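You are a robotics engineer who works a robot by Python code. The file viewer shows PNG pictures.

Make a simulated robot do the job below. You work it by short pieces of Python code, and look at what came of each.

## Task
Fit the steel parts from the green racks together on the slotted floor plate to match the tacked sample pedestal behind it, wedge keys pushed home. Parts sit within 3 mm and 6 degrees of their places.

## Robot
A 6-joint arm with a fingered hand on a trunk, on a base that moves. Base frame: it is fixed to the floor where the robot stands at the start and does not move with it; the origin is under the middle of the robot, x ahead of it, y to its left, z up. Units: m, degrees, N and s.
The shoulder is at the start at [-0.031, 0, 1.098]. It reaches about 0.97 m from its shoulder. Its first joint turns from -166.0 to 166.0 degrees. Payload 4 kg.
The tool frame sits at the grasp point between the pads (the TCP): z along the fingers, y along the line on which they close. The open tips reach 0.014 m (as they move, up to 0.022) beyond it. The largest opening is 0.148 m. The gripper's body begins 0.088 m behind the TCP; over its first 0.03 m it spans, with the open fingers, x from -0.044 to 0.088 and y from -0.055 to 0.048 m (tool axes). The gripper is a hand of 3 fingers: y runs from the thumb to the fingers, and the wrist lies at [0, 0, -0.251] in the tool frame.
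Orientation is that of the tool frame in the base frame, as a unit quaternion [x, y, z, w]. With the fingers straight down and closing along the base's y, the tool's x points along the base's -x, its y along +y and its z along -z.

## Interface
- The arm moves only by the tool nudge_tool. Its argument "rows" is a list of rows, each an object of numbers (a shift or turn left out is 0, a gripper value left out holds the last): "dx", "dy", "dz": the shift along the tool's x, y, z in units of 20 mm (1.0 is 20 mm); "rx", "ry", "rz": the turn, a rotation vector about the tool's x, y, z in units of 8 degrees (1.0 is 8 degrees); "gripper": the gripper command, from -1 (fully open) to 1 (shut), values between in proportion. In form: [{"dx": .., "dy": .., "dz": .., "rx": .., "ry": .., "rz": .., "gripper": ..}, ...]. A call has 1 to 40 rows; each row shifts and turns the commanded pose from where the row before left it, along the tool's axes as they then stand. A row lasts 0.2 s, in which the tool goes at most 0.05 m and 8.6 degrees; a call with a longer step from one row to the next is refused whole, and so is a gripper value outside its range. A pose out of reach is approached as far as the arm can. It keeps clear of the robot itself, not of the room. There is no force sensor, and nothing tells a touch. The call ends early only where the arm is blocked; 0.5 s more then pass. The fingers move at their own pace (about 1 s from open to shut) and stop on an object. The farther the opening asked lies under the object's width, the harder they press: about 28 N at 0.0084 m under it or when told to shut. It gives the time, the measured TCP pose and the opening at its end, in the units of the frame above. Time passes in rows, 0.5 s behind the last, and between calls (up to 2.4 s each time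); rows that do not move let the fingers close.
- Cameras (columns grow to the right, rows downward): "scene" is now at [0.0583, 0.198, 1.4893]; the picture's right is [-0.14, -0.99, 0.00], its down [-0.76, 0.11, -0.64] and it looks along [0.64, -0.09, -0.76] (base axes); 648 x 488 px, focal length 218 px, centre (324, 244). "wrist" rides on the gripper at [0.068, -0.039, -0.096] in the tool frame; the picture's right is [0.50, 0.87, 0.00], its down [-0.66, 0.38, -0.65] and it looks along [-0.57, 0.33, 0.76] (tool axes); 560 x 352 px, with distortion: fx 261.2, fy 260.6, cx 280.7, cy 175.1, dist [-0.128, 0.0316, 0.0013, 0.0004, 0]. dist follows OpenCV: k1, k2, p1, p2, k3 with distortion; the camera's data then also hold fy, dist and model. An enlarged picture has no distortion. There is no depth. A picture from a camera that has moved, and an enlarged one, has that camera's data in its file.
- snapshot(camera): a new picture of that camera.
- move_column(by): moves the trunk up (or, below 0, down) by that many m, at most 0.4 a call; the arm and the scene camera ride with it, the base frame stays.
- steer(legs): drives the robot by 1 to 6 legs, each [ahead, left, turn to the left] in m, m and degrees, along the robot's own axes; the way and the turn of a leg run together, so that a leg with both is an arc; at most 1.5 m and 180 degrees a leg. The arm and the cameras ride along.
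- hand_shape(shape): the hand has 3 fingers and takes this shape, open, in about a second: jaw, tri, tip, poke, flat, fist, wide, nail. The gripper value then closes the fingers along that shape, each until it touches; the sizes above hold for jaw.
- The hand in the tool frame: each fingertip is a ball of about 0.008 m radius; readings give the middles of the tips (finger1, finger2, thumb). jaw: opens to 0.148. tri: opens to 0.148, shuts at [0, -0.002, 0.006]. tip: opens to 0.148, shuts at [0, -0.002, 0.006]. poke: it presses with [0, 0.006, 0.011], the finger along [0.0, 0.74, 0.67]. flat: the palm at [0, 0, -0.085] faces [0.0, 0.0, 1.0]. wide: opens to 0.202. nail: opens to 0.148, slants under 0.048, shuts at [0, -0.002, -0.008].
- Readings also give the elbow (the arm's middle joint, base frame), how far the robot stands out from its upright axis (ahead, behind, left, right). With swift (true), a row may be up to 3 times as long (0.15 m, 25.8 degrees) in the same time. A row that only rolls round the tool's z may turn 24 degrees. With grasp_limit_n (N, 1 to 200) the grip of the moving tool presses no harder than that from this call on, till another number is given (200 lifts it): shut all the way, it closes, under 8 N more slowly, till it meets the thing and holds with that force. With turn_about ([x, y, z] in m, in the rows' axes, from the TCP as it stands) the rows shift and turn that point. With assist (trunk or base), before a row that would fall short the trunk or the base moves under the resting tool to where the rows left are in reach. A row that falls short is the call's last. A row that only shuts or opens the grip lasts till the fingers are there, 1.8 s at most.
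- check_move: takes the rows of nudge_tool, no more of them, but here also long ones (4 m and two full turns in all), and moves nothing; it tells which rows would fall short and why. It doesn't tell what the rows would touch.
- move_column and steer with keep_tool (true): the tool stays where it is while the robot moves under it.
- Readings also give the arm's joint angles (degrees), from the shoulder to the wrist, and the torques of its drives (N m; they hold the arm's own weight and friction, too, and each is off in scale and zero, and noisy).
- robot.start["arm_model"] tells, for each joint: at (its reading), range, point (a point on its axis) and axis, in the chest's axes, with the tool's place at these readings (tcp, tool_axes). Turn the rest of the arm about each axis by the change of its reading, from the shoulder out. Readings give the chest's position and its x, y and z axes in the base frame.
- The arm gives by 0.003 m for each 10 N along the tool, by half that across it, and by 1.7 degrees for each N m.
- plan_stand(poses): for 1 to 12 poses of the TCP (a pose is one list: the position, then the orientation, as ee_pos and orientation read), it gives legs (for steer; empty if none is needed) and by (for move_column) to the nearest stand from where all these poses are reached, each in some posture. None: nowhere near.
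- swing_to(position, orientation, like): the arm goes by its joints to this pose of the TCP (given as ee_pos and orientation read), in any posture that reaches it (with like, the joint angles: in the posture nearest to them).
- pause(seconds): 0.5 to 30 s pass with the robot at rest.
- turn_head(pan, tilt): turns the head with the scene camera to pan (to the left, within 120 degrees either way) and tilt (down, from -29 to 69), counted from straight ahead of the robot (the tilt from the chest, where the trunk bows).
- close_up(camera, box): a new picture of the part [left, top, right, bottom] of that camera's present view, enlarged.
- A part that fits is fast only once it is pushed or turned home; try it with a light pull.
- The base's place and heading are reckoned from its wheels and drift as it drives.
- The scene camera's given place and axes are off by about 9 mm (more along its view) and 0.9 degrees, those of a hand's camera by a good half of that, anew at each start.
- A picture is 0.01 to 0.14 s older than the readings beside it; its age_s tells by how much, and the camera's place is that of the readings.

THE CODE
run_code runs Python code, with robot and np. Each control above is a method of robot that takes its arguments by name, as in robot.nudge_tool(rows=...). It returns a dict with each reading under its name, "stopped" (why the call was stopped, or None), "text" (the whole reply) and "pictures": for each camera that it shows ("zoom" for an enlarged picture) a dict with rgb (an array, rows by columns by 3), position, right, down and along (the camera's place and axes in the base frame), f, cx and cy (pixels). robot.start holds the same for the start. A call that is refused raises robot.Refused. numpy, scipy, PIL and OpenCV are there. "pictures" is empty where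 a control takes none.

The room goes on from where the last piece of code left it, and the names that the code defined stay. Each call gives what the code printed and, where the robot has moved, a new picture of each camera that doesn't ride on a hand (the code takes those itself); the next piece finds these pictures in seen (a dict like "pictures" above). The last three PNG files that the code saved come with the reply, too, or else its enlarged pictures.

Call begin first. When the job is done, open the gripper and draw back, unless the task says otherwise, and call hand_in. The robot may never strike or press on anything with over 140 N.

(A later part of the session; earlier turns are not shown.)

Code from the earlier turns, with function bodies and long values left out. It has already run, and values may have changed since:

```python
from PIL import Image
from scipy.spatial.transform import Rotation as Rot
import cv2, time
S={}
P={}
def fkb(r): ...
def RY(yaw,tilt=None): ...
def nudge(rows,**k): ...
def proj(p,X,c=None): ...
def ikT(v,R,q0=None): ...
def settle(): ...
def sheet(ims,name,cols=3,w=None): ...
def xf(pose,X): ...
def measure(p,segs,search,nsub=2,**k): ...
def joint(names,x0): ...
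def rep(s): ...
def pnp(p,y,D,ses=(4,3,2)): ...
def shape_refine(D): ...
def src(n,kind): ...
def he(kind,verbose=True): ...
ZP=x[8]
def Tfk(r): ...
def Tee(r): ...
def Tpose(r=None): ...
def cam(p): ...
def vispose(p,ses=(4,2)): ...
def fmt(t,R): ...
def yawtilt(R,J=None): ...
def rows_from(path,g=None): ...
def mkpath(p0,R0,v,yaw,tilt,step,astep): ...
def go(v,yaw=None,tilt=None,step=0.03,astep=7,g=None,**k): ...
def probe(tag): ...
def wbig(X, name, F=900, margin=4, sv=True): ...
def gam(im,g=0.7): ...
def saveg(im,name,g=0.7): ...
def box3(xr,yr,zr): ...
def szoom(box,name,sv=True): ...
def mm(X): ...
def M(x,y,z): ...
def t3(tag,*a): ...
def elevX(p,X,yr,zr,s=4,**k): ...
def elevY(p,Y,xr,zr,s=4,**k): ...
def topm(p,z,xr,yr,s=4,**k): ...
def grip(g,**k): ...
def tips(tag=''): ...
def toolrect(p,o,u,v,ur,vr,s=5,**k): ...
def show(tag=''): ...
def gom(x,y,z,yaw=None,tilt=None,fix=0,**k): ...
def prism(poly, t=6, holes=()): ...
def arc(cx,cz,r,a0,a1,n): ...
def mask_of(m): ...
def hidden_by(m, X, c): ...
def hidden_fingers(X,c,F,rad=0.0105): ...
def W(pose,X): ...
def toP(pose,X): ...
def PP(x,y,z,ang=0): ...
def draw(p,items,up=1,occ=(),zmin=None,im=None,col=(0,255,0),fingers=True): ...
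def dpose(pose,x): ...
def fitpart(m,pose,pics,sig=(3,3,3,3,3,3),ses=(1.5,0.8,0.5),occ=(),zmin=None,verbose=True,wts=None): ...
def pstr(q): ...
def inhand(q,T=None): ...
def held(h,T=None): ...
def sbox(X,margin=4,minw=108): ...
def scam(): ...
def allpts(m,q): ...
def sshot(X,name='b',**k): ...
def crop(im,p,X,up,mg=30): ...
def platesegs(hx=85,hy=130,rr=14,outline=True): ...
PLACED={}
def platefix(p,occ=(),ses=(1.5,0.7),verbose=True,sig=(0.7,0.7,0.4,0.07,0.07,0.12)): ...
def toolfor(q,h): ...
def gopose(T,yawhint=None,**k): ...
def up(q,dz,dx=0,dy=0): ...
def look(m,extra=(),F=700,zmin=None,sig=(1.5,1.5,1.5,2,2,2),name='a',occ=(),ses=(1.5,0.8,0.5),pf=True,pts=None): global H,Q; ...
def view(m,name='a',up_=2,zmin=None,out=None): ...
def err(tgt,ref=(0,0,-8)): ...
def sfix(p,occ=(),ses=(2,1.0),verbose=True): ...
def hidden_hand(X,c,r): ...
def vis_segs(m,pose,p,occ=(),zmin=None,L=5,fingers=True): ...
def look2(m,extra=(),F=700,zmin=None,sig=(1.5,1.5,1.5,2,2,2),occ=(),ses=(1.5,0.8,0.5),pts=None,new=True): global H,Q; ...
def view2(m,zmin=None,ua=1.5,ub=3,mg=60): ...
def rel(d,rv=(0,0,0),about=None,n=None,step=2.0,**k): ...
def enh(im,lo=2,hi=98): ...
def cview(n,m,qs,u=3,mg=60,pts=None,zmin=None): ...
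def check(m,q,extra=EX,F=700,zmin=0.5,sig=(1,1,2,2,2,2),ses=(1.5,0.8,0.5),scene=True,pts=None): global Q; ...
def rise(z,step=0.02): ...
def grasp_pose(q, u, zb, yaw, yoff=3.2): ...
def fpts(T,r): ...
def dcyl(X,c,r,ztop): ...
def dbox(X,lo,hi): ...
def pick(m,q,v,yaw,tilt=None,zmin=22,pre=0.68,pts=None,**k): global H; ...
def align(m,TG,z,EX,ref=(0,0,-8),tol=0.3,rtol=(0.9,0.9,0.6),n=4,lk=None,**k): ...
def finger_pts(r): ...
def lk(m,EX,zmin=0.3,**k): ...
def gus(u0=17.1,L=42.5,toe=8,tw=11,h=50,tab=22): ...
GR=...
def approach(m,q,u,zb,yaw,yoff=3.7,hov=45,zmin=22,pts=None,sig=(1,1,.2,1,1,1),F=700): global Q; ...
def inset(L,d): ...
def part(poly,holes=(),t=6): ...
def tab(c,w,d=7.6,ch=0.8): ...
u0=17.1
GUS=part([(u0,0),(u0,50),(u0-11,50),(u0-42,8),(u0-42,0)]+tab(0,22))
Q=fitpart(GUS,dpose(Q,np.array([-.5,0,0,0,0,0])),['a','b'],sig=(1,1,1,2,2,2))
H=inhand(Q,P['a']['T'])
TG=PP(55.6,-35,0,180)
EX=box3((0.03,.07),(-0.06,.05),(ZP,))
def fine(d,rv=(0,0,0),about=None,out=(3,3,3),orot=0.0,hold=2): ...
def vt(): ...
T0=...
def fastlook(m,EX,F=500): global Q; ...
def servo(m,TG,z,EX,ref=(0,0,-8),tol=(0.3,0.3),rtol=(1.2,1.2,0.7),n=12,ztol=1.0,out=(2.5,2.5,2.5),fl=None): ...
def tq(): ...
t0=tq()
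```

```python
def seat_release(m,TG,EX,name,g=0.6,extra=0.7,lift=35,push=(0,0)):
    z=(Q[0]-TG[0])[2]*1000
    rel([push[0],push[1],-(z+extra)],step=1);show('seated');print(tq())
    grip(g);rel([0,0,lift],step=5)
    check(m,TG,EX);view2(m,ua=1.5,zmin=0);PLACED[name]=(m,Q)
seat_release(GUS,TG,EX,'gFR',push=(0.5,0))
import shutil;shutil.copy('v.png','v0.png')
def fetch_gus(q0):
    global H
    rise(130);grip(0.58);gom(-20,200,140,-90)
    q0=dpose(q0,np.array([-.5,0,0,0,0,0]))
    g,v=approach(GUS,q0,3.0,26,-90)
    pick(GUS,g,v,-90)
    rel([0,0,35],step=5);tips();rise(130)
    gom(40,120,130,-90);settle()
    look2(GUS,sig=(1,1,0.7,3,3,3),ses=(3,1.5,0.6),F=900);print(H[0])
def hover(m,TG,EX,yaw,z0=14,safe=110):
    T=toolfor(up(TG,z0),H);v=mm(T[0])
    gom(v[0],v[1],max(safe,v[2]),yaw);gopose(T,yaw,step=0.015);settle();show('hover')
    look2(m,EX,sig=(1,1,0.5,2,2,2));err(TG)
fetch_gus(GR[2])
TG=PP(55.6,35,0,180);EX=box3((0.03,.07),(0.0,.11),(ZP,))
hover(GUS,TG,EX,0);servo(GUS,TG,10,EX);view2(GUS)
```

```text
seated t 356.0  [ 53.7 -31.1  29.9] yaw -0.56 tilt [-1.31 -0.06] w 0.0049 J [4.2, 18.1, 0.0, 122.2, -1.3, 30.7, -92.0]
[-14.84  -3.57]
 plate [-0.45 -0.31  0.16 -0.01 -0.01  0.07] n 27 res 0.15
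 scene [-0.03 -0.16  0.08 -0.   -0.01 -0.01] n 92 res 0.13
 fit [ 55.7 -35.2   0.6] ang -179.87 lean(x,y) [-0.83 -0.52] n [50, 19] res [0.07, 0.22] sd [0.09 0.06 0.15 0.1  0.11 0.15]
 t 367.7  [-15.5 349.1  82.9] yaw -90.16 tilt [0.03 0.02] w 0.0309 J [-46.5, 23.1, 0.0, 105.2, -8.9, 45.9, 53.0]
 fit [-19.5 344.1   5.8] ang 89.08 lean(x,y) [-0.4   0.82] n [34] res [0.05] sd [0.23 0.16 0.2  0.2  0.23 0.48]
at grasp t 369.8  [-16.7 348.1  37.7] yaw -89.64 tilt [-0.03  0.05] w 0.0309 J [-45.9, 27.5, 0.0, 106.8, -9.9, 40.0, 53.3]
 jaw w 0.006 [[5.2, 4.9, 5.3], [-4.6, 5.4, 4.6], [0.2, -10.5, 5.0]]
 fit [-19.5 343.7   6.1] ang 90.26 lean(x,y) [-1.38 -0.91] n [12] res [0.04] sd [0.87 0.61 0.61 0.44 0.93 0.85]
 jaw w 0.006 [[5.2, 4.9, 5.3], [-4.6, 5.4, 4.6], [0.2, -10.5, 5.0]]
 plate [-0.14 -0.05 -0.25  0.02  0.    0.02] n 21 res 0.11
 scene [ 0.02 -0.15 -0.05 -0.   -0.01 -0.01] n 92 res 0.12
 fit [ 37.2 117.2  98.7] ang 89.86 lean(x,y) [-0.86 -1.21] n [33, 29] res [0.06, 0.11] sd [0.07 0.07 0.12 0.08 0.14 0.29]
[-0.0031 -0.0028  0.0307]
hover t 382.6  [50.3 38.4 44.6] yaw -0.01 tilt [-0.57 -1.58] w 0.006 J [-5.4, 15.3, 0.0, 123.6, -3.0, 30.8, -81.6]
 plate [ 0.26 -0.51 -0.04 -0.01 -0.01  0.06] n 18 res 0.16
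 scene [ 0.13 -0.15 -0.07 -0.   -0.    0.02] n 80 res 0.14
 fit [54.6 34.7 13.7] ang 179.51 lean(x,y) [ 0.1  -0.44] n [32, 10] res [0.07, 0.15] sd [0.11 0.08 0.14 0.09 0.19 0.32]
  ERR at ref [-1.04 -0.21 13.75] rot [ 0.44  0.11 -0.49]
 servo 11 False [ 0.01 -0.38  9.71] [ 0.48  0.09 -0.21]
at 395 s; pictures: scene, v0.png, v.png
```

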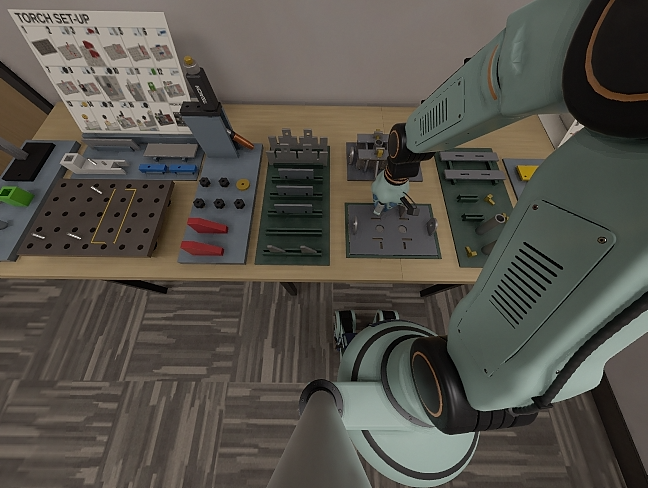

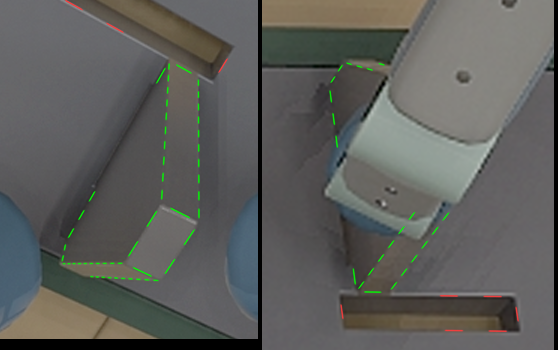

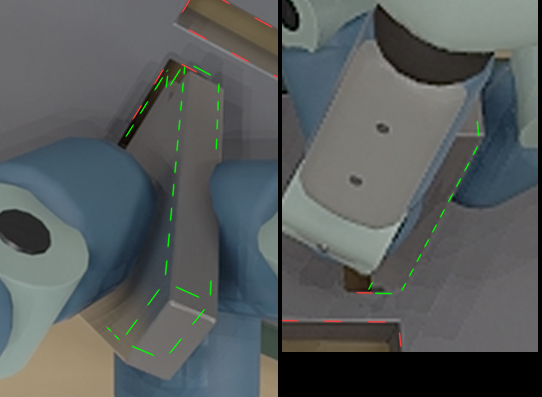

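```python
def enter(m,TG,EX,dz=6.5,zok=5.3):
    t0=tq();rel([0,0,-dz],step=1.0);show('enter');print(t0,tq())
    lk(m,EX);e,rv=err(TG);return e[2]<zok and abs(e[0])<1.2 and abs(e[1])<1.2
if enter(GUS,TG,EX):
    seat_release(GUS,TG,EX,'gFL',push=(0.5,0));shutil.copy('v.png','v0.png')
    fetch_gus(GR[1])
    TG=PP(-55.6,-35,0,0);EX=box3((-0.03,-.07),(0.0,-.11),(ZP,))
    hover(GUS,TG,EX,-180);view2(GUS);servo(GUS,TG,10,EX,tol=(0.35,0.35))
else: view2(GUS,zmin=0)
```

```text
enter t 396.8  [51.7 38.1 33.7] yaw 0.51 tilt [-0.56 -1.62] w 0.006 J [-5.3, 16.8, 0.0, 123.6, -3.1, 29.2, -82.1]
[-15.89  -4.49] [-15.87  -4.23]
 plate [ 0.08 -0.65  0.24  0.   -0.01  0.05] n 16 res 0.19
 scene [ 0.09 -0.12 -0.05 -0.01 -0.    0.  ] n 79 res 0.13
 fit [56.  34.6  2.7] ang -179.64 lean(x,y) [ 0.25 -0.48] n [28, 11] res [0.07, 0.14] sd [0.13 0.17 0.16 0.12 0.21 0.51]
  ERR at ref [ 0.38 -0.37  2.67] rot [0.48 0.24 0.36]
seated t 398.1  [52.9 38.4 31.3] yaw 0.51 tilt [-0.58 -1.64] w 0.006 J [-5.3, 17.3, 0.0, 123.4, -3.2, 28.9, -82.0]
[-15.87  -4.74]
 plate [-0.02 -0.48  0.07 -0.   -0.01  0.01] n 13 res 0.17
 scene [ 0.17 -0.17 -0.17 -0.01  0.   -0.02] n 80 res 0.12
 fit [56.6 34.   0.7] ang 177.41 lean(x,y) [-0.97 -0.1 ] n [44, 14] res [0.04, 0.25] sd [0.11 0.08 0.16 0.12 0.13 0.24]
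 t 409.7  [-81.1 259.   83.2] yaw -89.90 tilt [0.12 0.09] w 0.0316 J [-44.2, 10.1, 0.0, 126.9, -10.1, 37.0, 52.3]
 fit [-85.1 254.4   6.3] ang 89.10 lean(x,y) [-0.24  1.03] n [34] res [0.07] sd [0.24 0.19 0.2  0.24 0.24 0.51]
at grasp t 411.8  [-82.3 258.   38.3] yaw -90.33 tilt [0.03 0.03] w 0.0316 J [-43.5, 15.8, 0.0, 128.7, -12.3, 29.6, 54.7]
 jaw w 0.0182 [[4.7, 4.7, 0.6], [-4.7, 5.1, 1.0], [0.2, -11.2, 2.7]]
 fit [-85.1 253.4   6.4] ang 87.58 lean(x,y) [-0.81  1.55] n [16] res [0.04] sd [0.7  0.53 0.55 0.39 0.48 0.73]
 jaw w 0.0182 [[4.7, 4.7, 0.6], [-4.7, 5.1, 1.0], [0.2, -11.2, 2.7]]
 plate [-0.18  0.1  -0.29  0.03  0.    0.01] n 21 res 0.09
 scene [ 0.11 -0.11 -0.08 -0.01  0.   -0.02] n 81 res 0.14
 fit [ 37.5 119.1  97.6] ang 90.62 lean(x,y) [-0.18  0.15] n [32, 32] res [0.12, 0.09] sd [0.08 0.08 0.13 0.09 0.14 0.34]
[-0.0026 -0.0032  0.0311]
hover t 424.8  [-51.7 -38.7  46.1] yaw -180.53 tilt [ 0.   -0.03] w 0.0181 J [8.1, 5.6, 0.0, 140.7, 3.0, 24.9, 80.3]
 plate [0.39 0.18 0.07 0.01 0.01 0.08] n 19 res 0.13
 scene [ 0.    0.01  0.04 -0.    0.01  0.  ] n 49 res 0.13
 fit [-54.4 -35.5  14.2] ang 0.27 lean(x,y) [ 0.21 -0.22] n [31, 26] res [0.05, 0.13] sd [0.14 0.06 0.19 0.08 0.18 0.2 ]
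  ERR at ref [ 1.13 -0.46 14.2 ] rot [0.22 0.21 0.27]
 servo 3 True [-0.02 -0.17 10.61] [0.22 0.21 0.2 ]
at 428 s; pictures: scene, v0.png, v.png
```

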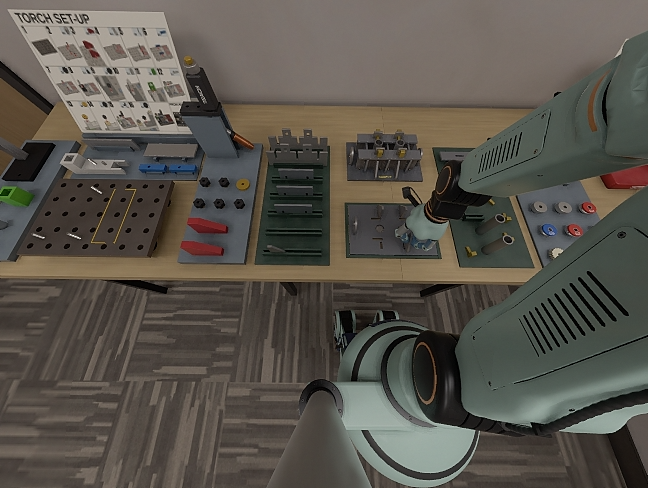

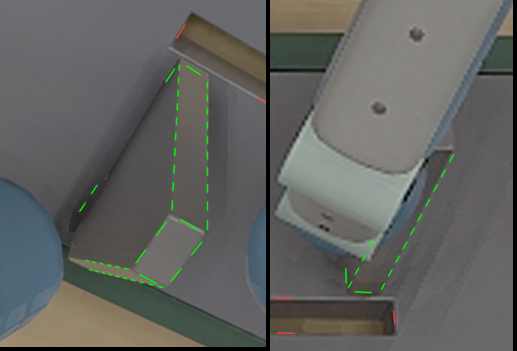

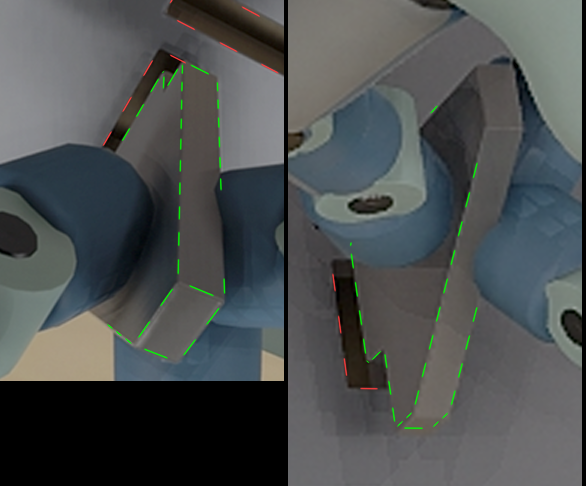

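```python
if enter(GUS,TG,EX):
    seat_release(GUS,TG,EX,'gNR',push=(-0.5,0));shutil.copy('v.png','v0.png')
    fetch_gus(GR[0])
    TG=PP(-55.6,35,0,0);EX=box3((-0.03,-.07),(0.06,-.05),(ZP,))
    hover(GUS,TG,EX,-180);view2(GUS);servo(GUS,TG,10,EX,tol=(0.35,0.35))
else: view2(GUS,zmin=0)
```

```text
enter t 430.2  [-52.1 -38.   35.5] yaw -180.48 tilt [-0.02 -0.02] w 0.0181 J [7.9, 7.3, 0.0, 141.1, 3.1, 22.8, 80.3]
[-11.25  -3.95] [-12.04  -3.47]
 plate [-0.08  0.5  -0.03  0.01  0.01  0.07] n 17 res 0.15
 scene [ 0.01 -0.06 -0.04  0.01  0.    0.05] n 46 res 0.14
 fit [-56.2 -35.    2.9] ang -0.69 lean(x,y) [0.69 0.4 ] n [25, 22] res [0.07, 0.08] sd [0.17 0.06 0.2  0.14 0.26 0.24]
  ERR at ref [-0.72 -0.03  2.92] rot [-0.4   0.68 -0.68]
seated t 431.5  [-53.  -38.4  32.7] yaw -180.48 tilt [ 0.   -0.03] w 0.0181 J [8.0, 7.7, 0.0, 141.3, 3.3, 22.2, 80.0]
[-11.61  -3.48]
 plate [0.46 0.95 0.03 0.01 0.01 0.04] n 12 res 0.15
 scene [ 0.11 -0.08 -0.19  0.01  0.    0.04] n 43 res 0.14
 fit [-56.9 -35.3  -0.3] ang -0.22 lean(x,y) [ 1.03 -0.01] n [40, 31] res [0.11, 0.07] sd [0.13 0.08 0.14 0.14 0.14 0.2 ]
 t 443.6  [-81.3 347.5  83.5] yaw -89.99 tilt [ 0.03 -0.14] w 0.0309 J [-52.7, 18.4, 0.0, 114.6, -10.7, 42.0, 60.8]
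 fit [-85.  343.5   6.1] ang 87.70 lean(x,y) [-0.59  1.4 ] n [34] res [0.08] sd [0.26 0.2  0.2  0.25 0.26 0.51]
at grasp t 445.9  [-81.1 347.9  39.4] yaw -89.95 tilt [ 0.1 -0.2] w 0.0309 J [-52.0, 23.3, 0.0, 116.0, -12.2, 35.6, 62.0]
 jaw w 0.0182 [[4.8, 4.7, 1.3], [-5.4, 5.0, 2.0], [0.2, -11.5, 3.3]]
 fit [-84.2 344.1   6.2] ang 86.84 lean(x,y) [-0.36  0.13] n [15] res [0.04] sd [0.68 0.56 0.55 0.41 0.46 0.76]
 jaw w 0.0185 [[4.8, 4.7, 1.3], [-5.4, 5.0, 2.0], [0.2, -11.5, 3.3]]
 plate [-0.48 -0.5  -0.19  0.01  0.01  0.  ] n 21 res 0.12
 scene [-0.04 -0.15 -0.22  0.01 -0.01  0.  ] n 65 res 0.2
 fit [ 38.1 116.8  98.3] ang 89.39 lean(x,y) [ 0.17 -0.42] n [31, 29] res [0.12, 0.14] sd [0.08 0.08 0.13 0.1  0.14 0.34]
[-0.0024 -0.0033  0.0318]
hover t 459.1  [-51.8  33.1  45.9] yaw -179.11 tilt [-0.42  0.15] w 0.0184 J [-6.1, 5.6, 0.0, 140.7, -3.1, 25.1, 98.4]
 plate [ 0.49  0.56  0.26  0.02 -0.    0.11] n 27 res 0.16
 scene [ 0.05  0.01 -0.07  0.01  0.    0.03] n 10 res 0.04
 fit [-54.2  36.5  13.8] ang 0.48 lean(x,y) [-0.35  0.  ] n [30, 22] res [0.04, 0.07] sd [0.15 0.06 0.21 0.09 0.18 0.19]
  ERR at ref [ 1.49  1.46 13.79] rot [-0.   -0.35  0.48]
 servo 6 True [ 0.18 -0.28  9.44] [ 0.05 -0.32 -0.15]
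at 466 s; pictures: scene, v0.png, v.png
```

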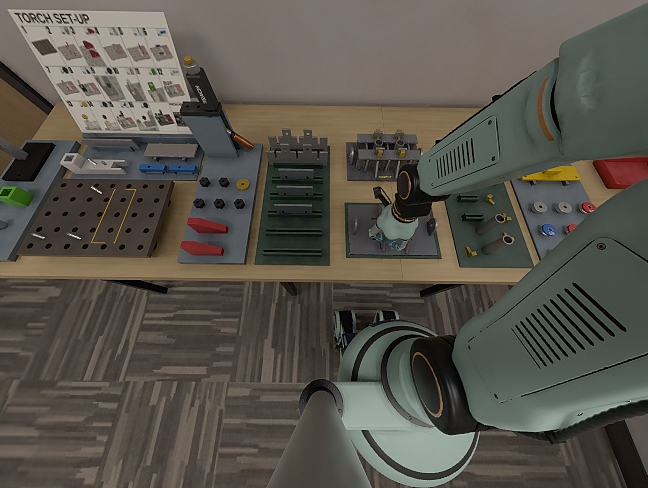

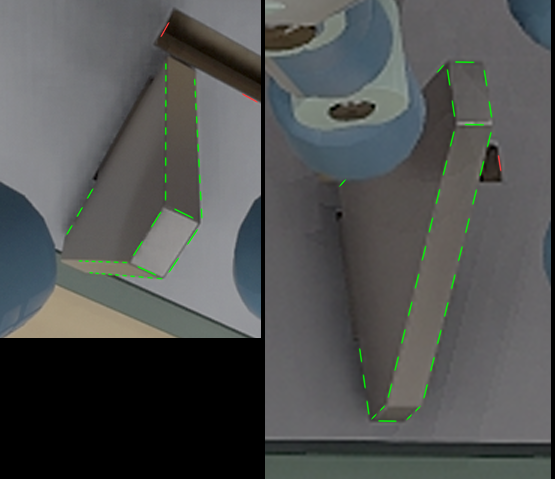

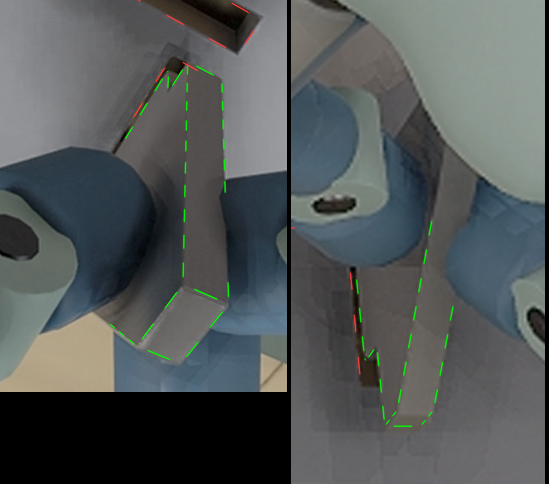

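```python
if enter(GUS,TG,EX):
    seat_release(GUS,TG,EX,'gNL',push=(-0.5,0))
    rise(120);grip(-1)
    AB=box3((-.085,.085),(-.07,.07),(ZP,ZP+.05))
    gom(0,80,110,-120);settle();wbig(AB,'k1',800,sv=False);platefix('k1')
    gom(0,-80,120,-120);gom(0,-80,110,60);settle();wbig(AB,'k2',800,sv=False);platefix('k2')
    gom(0,-0,150,0);gom(-40,0,130,-30);settle();wbig(AB,'k3',800,sv=False);platefix('k3')
    sheet([elevY('k1',38,(-90,90),(-5,60),6),elevY('k1',-32,(-90,90),(-5,60),6),elevY('k2',-38,(-90,90),(-5,60),6)],'e1.png',1)
    saveg(P['k1']['rgb'],'k1.png');saveg(P['k3']['rgb'],'k3.png')
else: view2(GUS,zmin=0)
```

```text
enter t 467.6  [-52.7  31.   36. ] yaw -179.64 tilt [-0.37  0.17] w 0.0184 J [-5.7, 7.1, 0.0, 141.2, -3.1, 23.1, 98.6]
[-11.79  -3.62] [-12.33  -3.49]
 plate [0.24 0.53 0.17 0.03 0.   0.24] n 23 res 0.11
 scene [ 0.04 -0.04  0.01  0.    0.   -0.01] n 6 res 0.05
 fit [-55.7  34.7   3.8] ang -0.19 lean(x,y) [ 0.25 -0.42] n [26, 19] res [0.06, 0.04] sd [0.18 0.06 0.23 0.13 0.26 0.22]
  ERR at ref [-0.17 -0.27  3.85] rot [ 0.42  0.25 -0.19]
seated t 469.1  [-52.7  31.   32.2] yaw -179.64 tilt [-0.39  0.16] w 0.0184 J [-5.7, 7.8, 0.0, 141.3, -3.3, 22.3, 98.8]
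[-11.29  -2.99]
 plate [0.11 0.47 0.02 0.02 0.01 0.08] n 25 res 0.13
 scene [-0.11  0.    0.11  0.01  0.    0.  ] n 10 res 0.05
 fit [-56.2  34.5  -0.1] ang -0.55 lean(x,y) [0.74 0.45] n [41, 29] res [0.16, 0.09] sd [0.15 0.08 0.16 0.14 0.15 0.21]
 plate [-0.37 -0.1  -0.75  0.06  0.01 -0.04] n 57 res 0.13
 plate [ 0.38  0.35 -0.42 -0.03 -0.02 -0.  ] n 56 res 0.1
 plate [-0.04 -0.04 -0.62 -0.01  0.01  0.03] n 53 res 0.14
at 490 s; pictures: scene, e1.png, k1.png, k3.png
```

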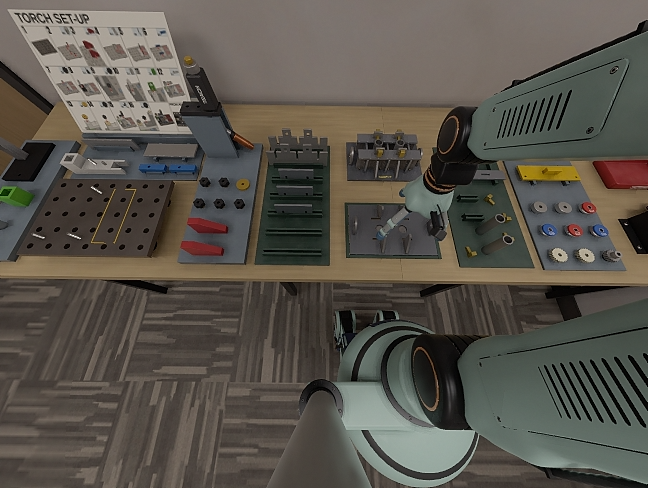

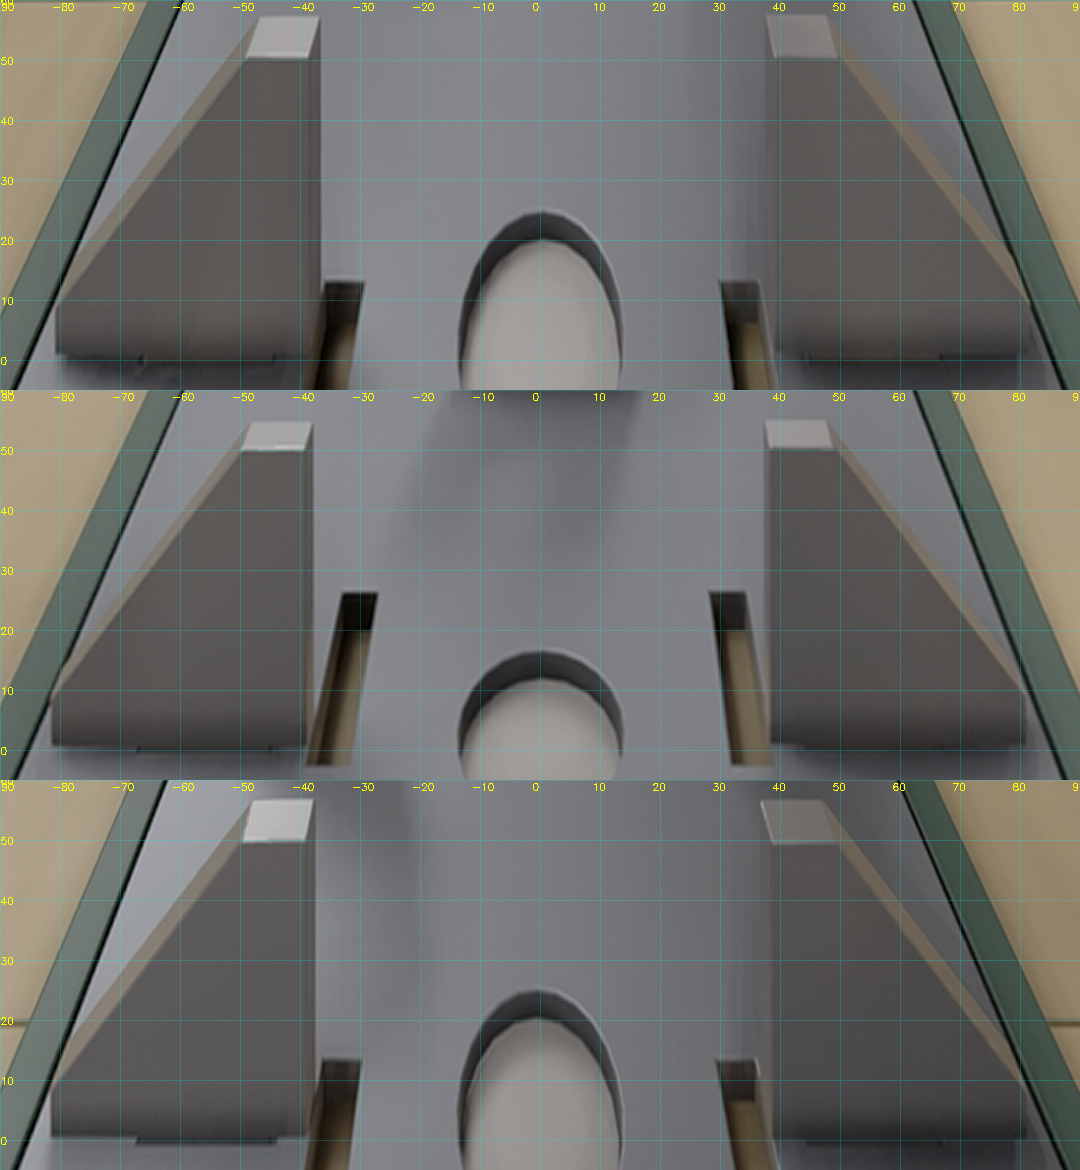

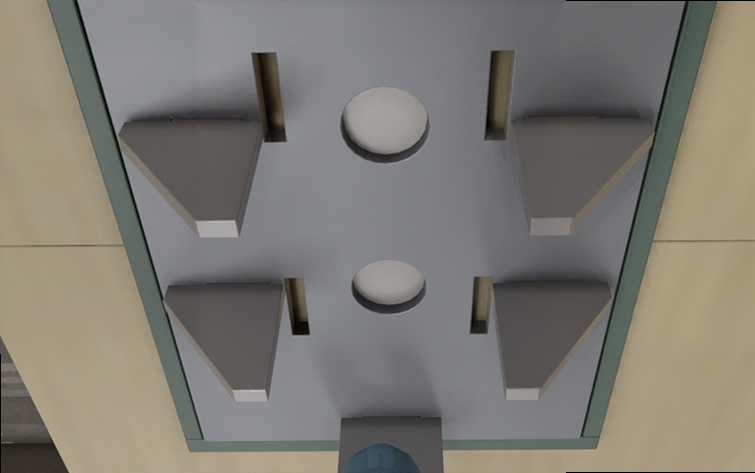

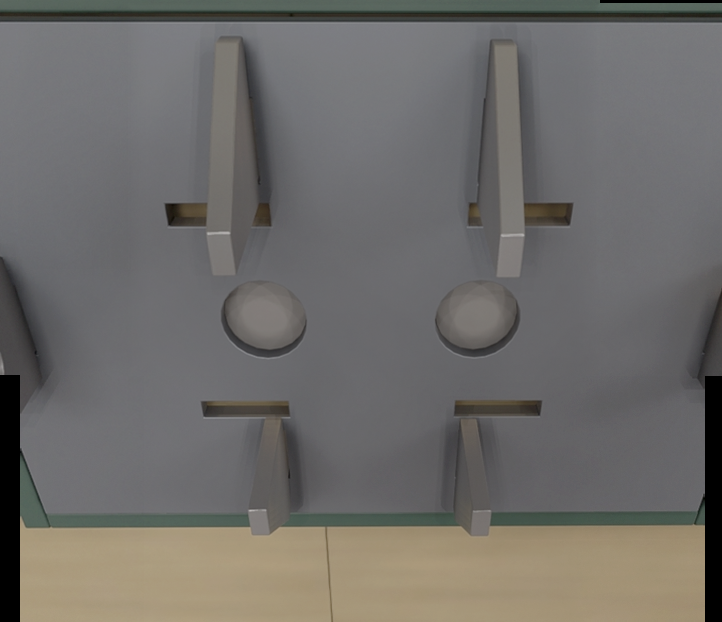

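```python
u0=16.8;GUS=part([(u0,0),(u0,50),(u0-10.7,50),(u0-42.3,8),(u0-42.3,0)]+tab(0,22))
for n,(x,y,a) in dict(gFR=(55.6,-35,180),gFL=(55.6,35,180),gNR=(-55.6,-35,0),gNL=(-55.6,35,0)).items():
    PLACED[n]=(GUS,fitpart(GUS,PP(x,y,0,a),['k1','k2','k3'],zmin=2,occ=[v for k,v in PLACED.items() if k!=n]))
def webpoly():
    L=[(-100,0)]+tab(-45,30)+tab(45,30)+[(100,0),(100,60)]
    def sl(c): return [(c+3.5,60),(c+3.5,30),(c-3.5,30),(c-3.5,60)]
    def te(c): return [(c+14,60),(c+14,88.5),(c+12.5,90),(c-12.5,90),(c-14,88.5),(c-14,60)]
    return L+sl(70)+te(35)+sl(0)+te(-35)+sl(-70)+[(-100,60)]
WEB=part(webpoly(),[[(c-4.7,65),(c+4.7,65),(c+4.7,78),(c-4.7,78)] for c in(-35,35)])
w1=fitpart(WEB,PP(240.4,299.9,6,90),['L1','L6'],zmin=25,sig=(1,1,.5,1,1,1))
w2=fitpart(WEB,PP(305.6,299.9,6,90),['L1','L6'],zmin=25,sig=(1,1,.5,1,1,1),occ=[(WEB,w1)])
Image.fromarray(draw('L1',[(WEB,w1)],1.3,zmin=20)).save('e1.png')
for v in [(244,300,62),(244,300,170),(309,300,62),(309,300,110),(309,300,170)]: print(v,ikT(M(*v),RY(-90),[-25,50,0,50,0,70,25]))
```

```text
fit [ 55.2 -35.6   0.8] ang 179.75 lean(x,y) [-0.42  0.22] n [44, 40, 34] res [0.05, 0.06, 0.14] sd [0.05 0.08 0.06 0.13 0.07 0.15]
 fit [56.1 34.7  0.6] ang 179.56 lean(x,y) [-0.43 -0.02] n [43, 43, 33] res [0.12, 0.05, 0.09] sd [0.05 0.08 0.06 0.14 0.08 0.15]
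 fit [-56.2 -35.1   0.3] ang -0.02 lean(x,y) [ 0.32 -0.06] n [46, 45, 38] res [0.14, 0.08, 0.04] sd [0.05 0.07 0.06 0.12 0.08 0.12]
 fit [-55.7  34.6   0.2] ang -0.74 lean(x,y) [0.39 0.24] n [46, 42, 37] res [0.09, 0.03, 0.07] sd [0.05 0.07 0.05 0.12 0.07 0.12]
 fit [240.4 299.7   6.2] ang 89.85 lean(x,y) [-0.3   0.19] n [224, 159] res [0.15, 0.24] sd [0.03 0.07 0.03 0.05 0.03 0.02]
 fit [305.3 299.6   6. ] ang 89.94 lean(x,y) [-0.22  0.08] n [232, 103] res [0.12, 0.17] sd [0.03 0.07 0.03 0.05 0.03 0.02]
(244, 300, 62) (array([-26.6,  50.2,   0. ,  53.6,  -4.3,  68.3,  28.4]), 0.0)
(244, 300, 170) (array([-27.3,  46.2,   0. ,  43.6,  -4.1,  82.3,  28. ]), 0.0)
(309, 300, 62) (array([-24.3,  70.5,   0. ,  12.1,  -3.6,  88.3,  24.5]), 0.0089)
(309, 300, 110) (array([-24.5,  66.7,   0. ,  12.1,  -3.7,  91.5,  24.5]), 0.0137)
(309, 300, 170) (array([-24.9,  62.1,   0. ,  12.1,  -3.8,  95. ,  24.6]), 0.0231)
at 490 s; pictures: e1.png
```

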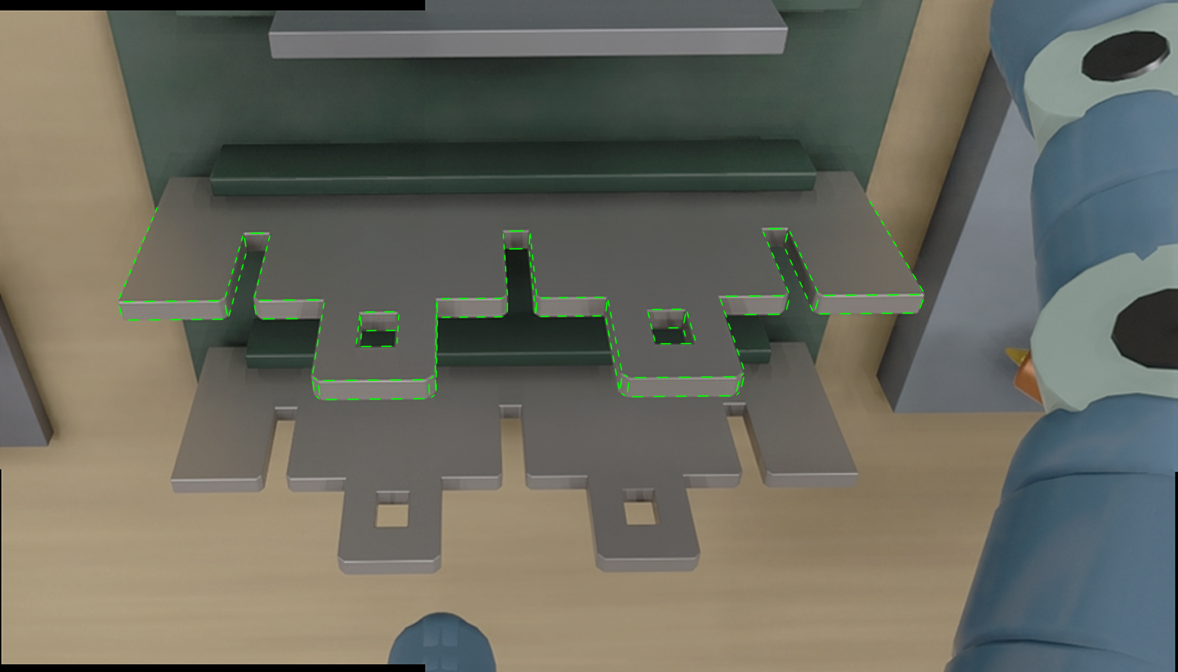

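```python
grip(0.56);tips();gom(60,200,170,-90)
WP=lambda q: W(q,[(u,0,z) for u in(-100,100) for z in (-8,90)])
g,v=approach(WEB,w1,0,48,-90,hov=40,pts=WP(w1),F=500,zmin=25);print(mm(v));view(WEB,up_=1.2,zmin=20);shutil.copy('a.png','a0.png')
pick(WEB,g,v,-90,zmin=25)
t0=tq();rel([0,0,8],step=2);tips();show();print(t0,tq())
look(WEB,pf=False,zmin=25,sig=(1,1,2,2,2,2),ses=(3,1.5,0.6),F=500);view(WEB,up_=1.2,zmin=20)
```

```text
jaw w 0.029 [[11.2, 5.8, 0.9], [-11.6, 6.0, 2.1], [0.5, -17.5, 2.9]]
 t 499.0  [243.4 299.9  99.8] yaw -90.18 tilt [0.49 0.05] w 0.0333 J [-26.7, 47.9, 0.0, 51.9, -3.7, 72.1, 28.2]
 fit [239.7 300.3   6. ] ang 90.00 lean(x,y) [ 0.03 -0.1 ] n [178] res [0.07] sd [0.08 0.06 0.1  0.05 0.06 0.02]
[243.5 300.2  60. ]
at grasp t 500.4  [244.  299.8  59.7] yaw -90.15 tilt [-0.   -0.06] w 0.0333 J [-26.6, 50.3, 0.0, 53.9, -4.3, 67.8, 28.6]
 jaw w 0.017 [[5.0, 1.8, 0.1], [-4.9, 2.5, 0.3], [-0.3, -8.4, 2.0]]
 fit [238.  300.7   7.3] ang 90.38 lean(x,y) [ 1.08 -0.02] n [69] res [0.2] sd [0.07 0.09 0.08 0.08 0.06 0.03]
 jaw w 0.0165 [[3.8, 2.3, 1.4], [-4.5, 2.2, 1.0], [-0.3, -8.4, 2.0]]
 t 504.5  [243.9 300.4  66.8] yaw -90.11 tilt [-0.05  0.01] w 0.0165 J [-26.7, 49.8, 0.0, 53.6, -4.3, 68.7, 28.6]
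[-26.43  -6.67] [-29.46  -8.45]
 fit [238.  300.7  14.8] ang 90.38 lean(x,y) [1.31 0.76] n [61] res [0.15] sd [0.09 0.1  0.11 0.08 0.08 0.04]
at 504 s; pictures: scene, a0.png, a.png
```

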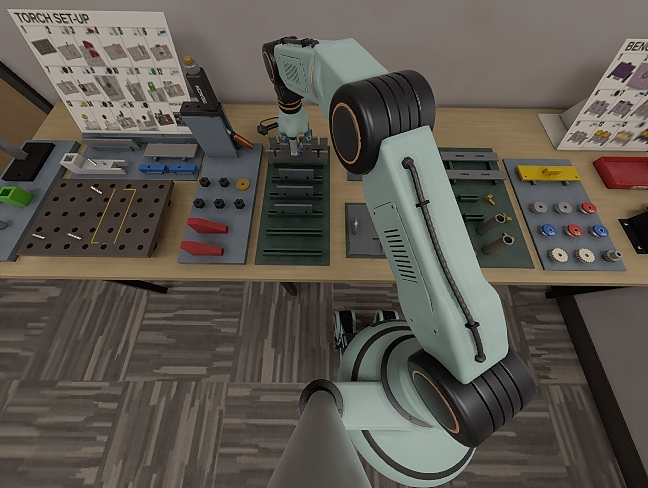

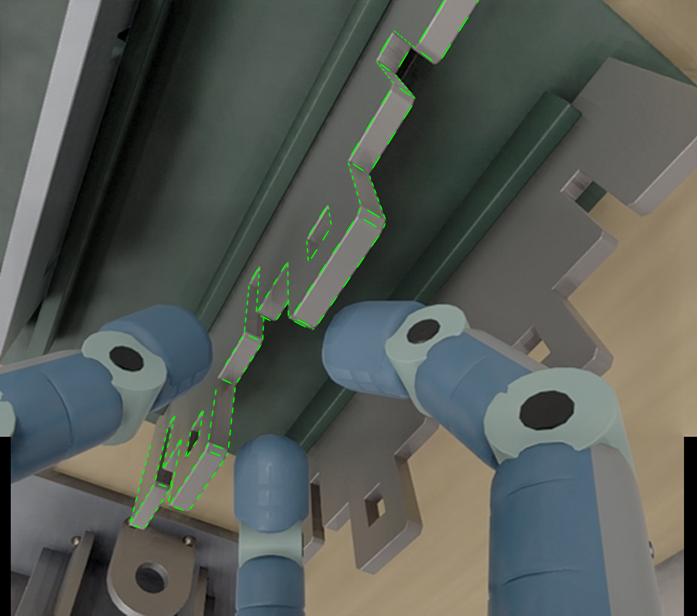

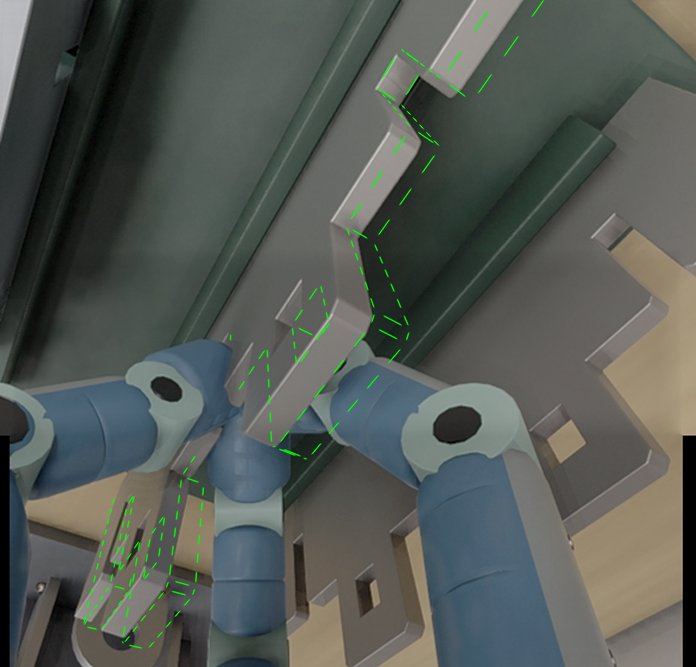

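```python
def gradim(p,sg=1.2):
    g=cv2.GaussianBlur(p['rgb'].astype(np.float32),(0,0),sg)
    return cv2.Sobel(g,cv2.CV_32F,1,0)/8,cv2.Sobel(g,cv2.CV_32F,0,1)/8
def about(q,c,x):
    # move by x (mm, deg; part axes) about part point c
    R=Rot.from_rotvec(np.radians(x[3:]));c=np.array(c,float)
    return (q[0]+q[1].apply((c-R.apply(c)+x[:3])/1000),q[1]*R)
def coarse(m,q,pics,c,rng,zmin=None,occ=(),N=1500,it=5,seed=0):
    rs=np.random.RandomState(seed);pics=[P[p] if isinstance(p,str) else p for p in pics];rng=np.array(rng,float);mu=np.zeros(6);sd=rng/1.6
    for k in range(it):
        cur=about(q,c,mu);D=[]
        for p in pics:
            A,B=vis_segs(m,cur,p,occ,zmin);cm=cam(p);sc=p['f']/((cur[0]-cm[0])@cm[1][:,2]*1000)
            if len(A): D.append((p,A,B,gradim(p,max(0.9,sc*0.45*0.75**k)),cm))
        Xs=np.clip(mu+rs.randn(N,6)*sd,-rng*1.3,rng*1.3);Xs[0]=mu;sc_=np.zeros(N)
        Rs=Rot.from_rotvec(np.radians(Xs[:,3:])).as_matrix();cc=np.array(c,float)
        for p,A,B,(gx,gy),cm in D:
            def pr(Y):
                Z=np.einsum('nij,kj->nki',Rs,Y-cc)+cc+Xs[:,None,:3];return proj(p,W(q,Z.reshape(-1,3)),cm).reshape(N,-1,2)
            a=pr(A);b=pr(B);t=b-a;t/=np.linalg.norm(t,axis=2)[...,None]+1e-9;mid=((a+b)/2).astype(np.float32)
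            g1=cv2.remap(gx,mid[...,0],mid[...,1],cv2.INTER_LINEAR);g2=cv2.remap(gy,mid[...,0],mid[...,1],cv2.INTER_LINEAR)
            gn=np.linalg.norm(-g1*t[...,1:2]+g2*t[...,0:1],axis=2);gt=np.linalg.norm(g1*t[...,0:1]+g2*t[...,1:2],axis=2)
            v=np.maximum(gn-gt,0);sc_+=(v/(v+1.5)).sum(1)
        top_=np.argsort(-sc_)[:max(8,N//60)];mu=Xs[top_[:5]].mean(0) if k else Xs[top_[0]];sd=np.maximum(Xs[top_].std(0),sd*0.4)
    print(' coarse',mu.round(2),'score',(sc_.max()/sum(len(d[1]) for d in D)).round(2));return about(q,c,mu)
q0=up(g,7.1)
q=coarse(WEB,q0,['a'],(0,0,50),(1,2.5,1.5,7,1.5,2),zmin=25,N=3000)
Q=fitpart(WEB,q,['a'],zmin=25,sig=(1,1,1,2,2,2),ses=(1,0.6,0.4));H=inhand(Q,P['a']['T']);view(WEB,up_=1.5,zmin=20)
```

```text
coarse [ 0.08  2.57 -0.03 -3.61  0.64 -0.  ] score 0.78
 fit [240.3 299.9  13. ] ang 89.99 lean(x,y) [-3.47  0.24] n [154] res [0.07] sd [0.06 0.06 0.07 0.05 0.05 0.02]
at 504 s; pictures: a.png
```

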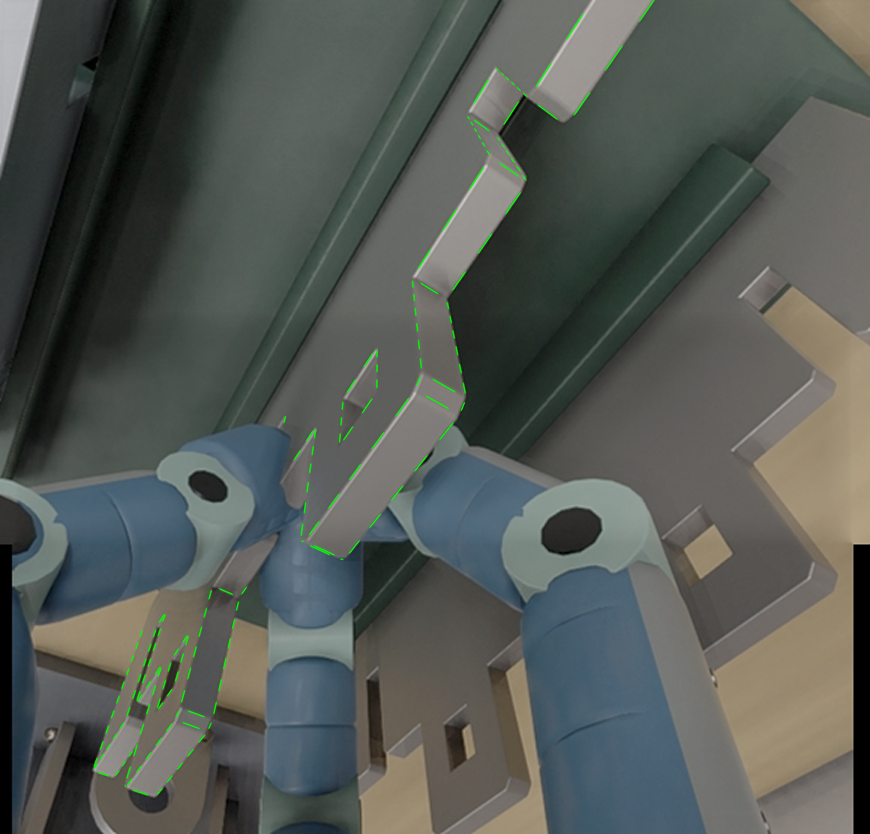

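```python
def relook(m,c,rng=(1,1.5,1.5,5,2,2),zmin=None,F=500,pf=False,extra=(),pts=None):
    global H,Q
    q=held(H);X=allpts(m,q) if pts is None else pts
    if len(extra): X=np.r_[X,extra]
    p=wbig(X,'a',F,sv=False)
    if pf: platefix(p,[(m,q)]);q=held(H,p['T'])
    oc=list(PLACED.values())
    q=coarse(m,q,[p],c,rng,zmin=zmin,occ=oc);Q=fitpart(m,q,[p],zmin=zmin,sig=(1,1,1,2,2,2),ses=(1,0.6,0.4),occ=oc);H=inhand(Q,p['T'])
    print(' H',(H[0]*1000).round(1))
rel([0,0,25],step=3);tips();relook(WEB,(0,0,50))
rel([0,0,70],step=7);tips();relook(WEB,(0,0,50));view(WEB,up_=1.5)
```

```text
jaw w 0.0162 [[3.8, 2.3, 1.4], [-4.5, 2.2, 1.0], [-0.3, -8.4, 2.0]]
 coarse [ 0.18  0.22 -0.07 -0.66 -0.21  0.19] score 0.76
 fit [240.6 300.1  39.5] ang 90.20 lean(x,y) [-4.08 -0.26] n [183] res [0.06] sd [0.07 0.03 0.09 0.02 0.05 0.02]
 H [ 0.2 -3.3 53.8]
 jaw w 0.0162 [[3.8, 2.3, 1.4], [-4.5, 2.2, 1.0], [-0.3, -8.4, 2.0]]
 coarse [-0.11  0.03 -0.03 -0.26  0.25  0.07] score 0.75
 fit [240.5 300.2 109.6] ang 90.19 lean(x,y) [-4.34 -0.23] n [187] res [0.06] sd [0.07 0.03 0.08 0.02 0.05 0.01]
 H [-0.1 -3.1 54. ]
at 509 s; pictures: scene, a.png
```

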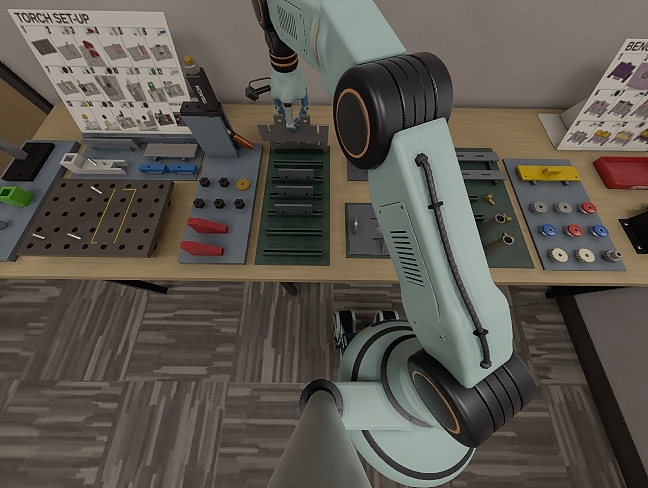

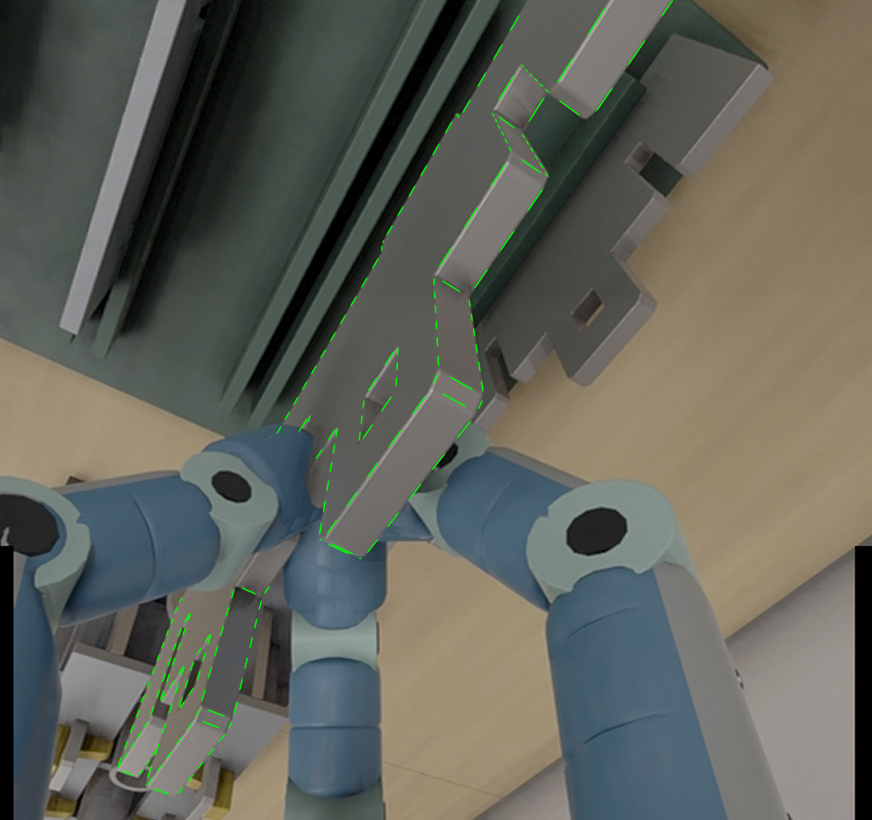

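```python
gom(60,280,165,-90,step=0.015);gom(35,0,165,-90,step=0.015)
TG=PP(35,0,0,90);EX=box3((-0.04,.04),(-0.06,.065),(ZP,))
gopose(toolfor(up(TG,70,-4),H),-90,step=0.01);settle();show();tips()
relook(WEB,(0,0,50),pf=True,extra=EX);err(TG)
look2(WEB,EX,F=500,new=False,sig=(1,1,1,1,1,1),ses=(1,.6,.4));err(TG);view2(WEB,ua=1.2,ub=2)
```

```text
t 518.4  [ 37.3   1.  123.7] yaw -90.13 tilt [-0.07  4.31] w 0.0161 J [0.4, 7.5, 0.0, 118.2, 0.0, 49.7, 0.2]
 jaw w 0.0161 [[3.8, 2.3, 1.4], [-4.5, 2.2, 1.0], [-0.3, -8.4, 2.0]]
 plate [-0.67 -0.37 -0.45 -0.01  0.01 -0.08] n 42 res 0.18
 coarse [ 0.12  0.22 -0.15 -1.92  0.23  0.03] score 0.71
 fit [30.7  0.9 69.4] ang 90.20 lean(x,y) [-1.66 -0.34] n [180] res [0.09] sd [0.07 0.03 0.08 0.02 0.05 0.02]
 H [ 0.3 -1.9 54.1]
  ERR at ref [-4.08  0.98 69.4 ] rot [ 0.34 -1.66  0.2 ]
 plate [-0.67 -0.41 -0.51 -0.    0.01 -0.09] n 45 res 0.16
 scene [ 0.17 -0.18 -0.25  0.01 -0.01  0.02] n 51 res 0.21
 fit [30.7  1.  69.6] ang 90.26 lean(x,y) [-1.73 -0.3 ] n [174, 239] res [0.09, 0.08] sd [0.04 0.03 0.04 0.02 0.03 0.01]
  ERR at ref [-4.05  1.07 69.56] rot [ 0.3  -1.73  0.26]
at 518 s; pictures: scene, v.png
```

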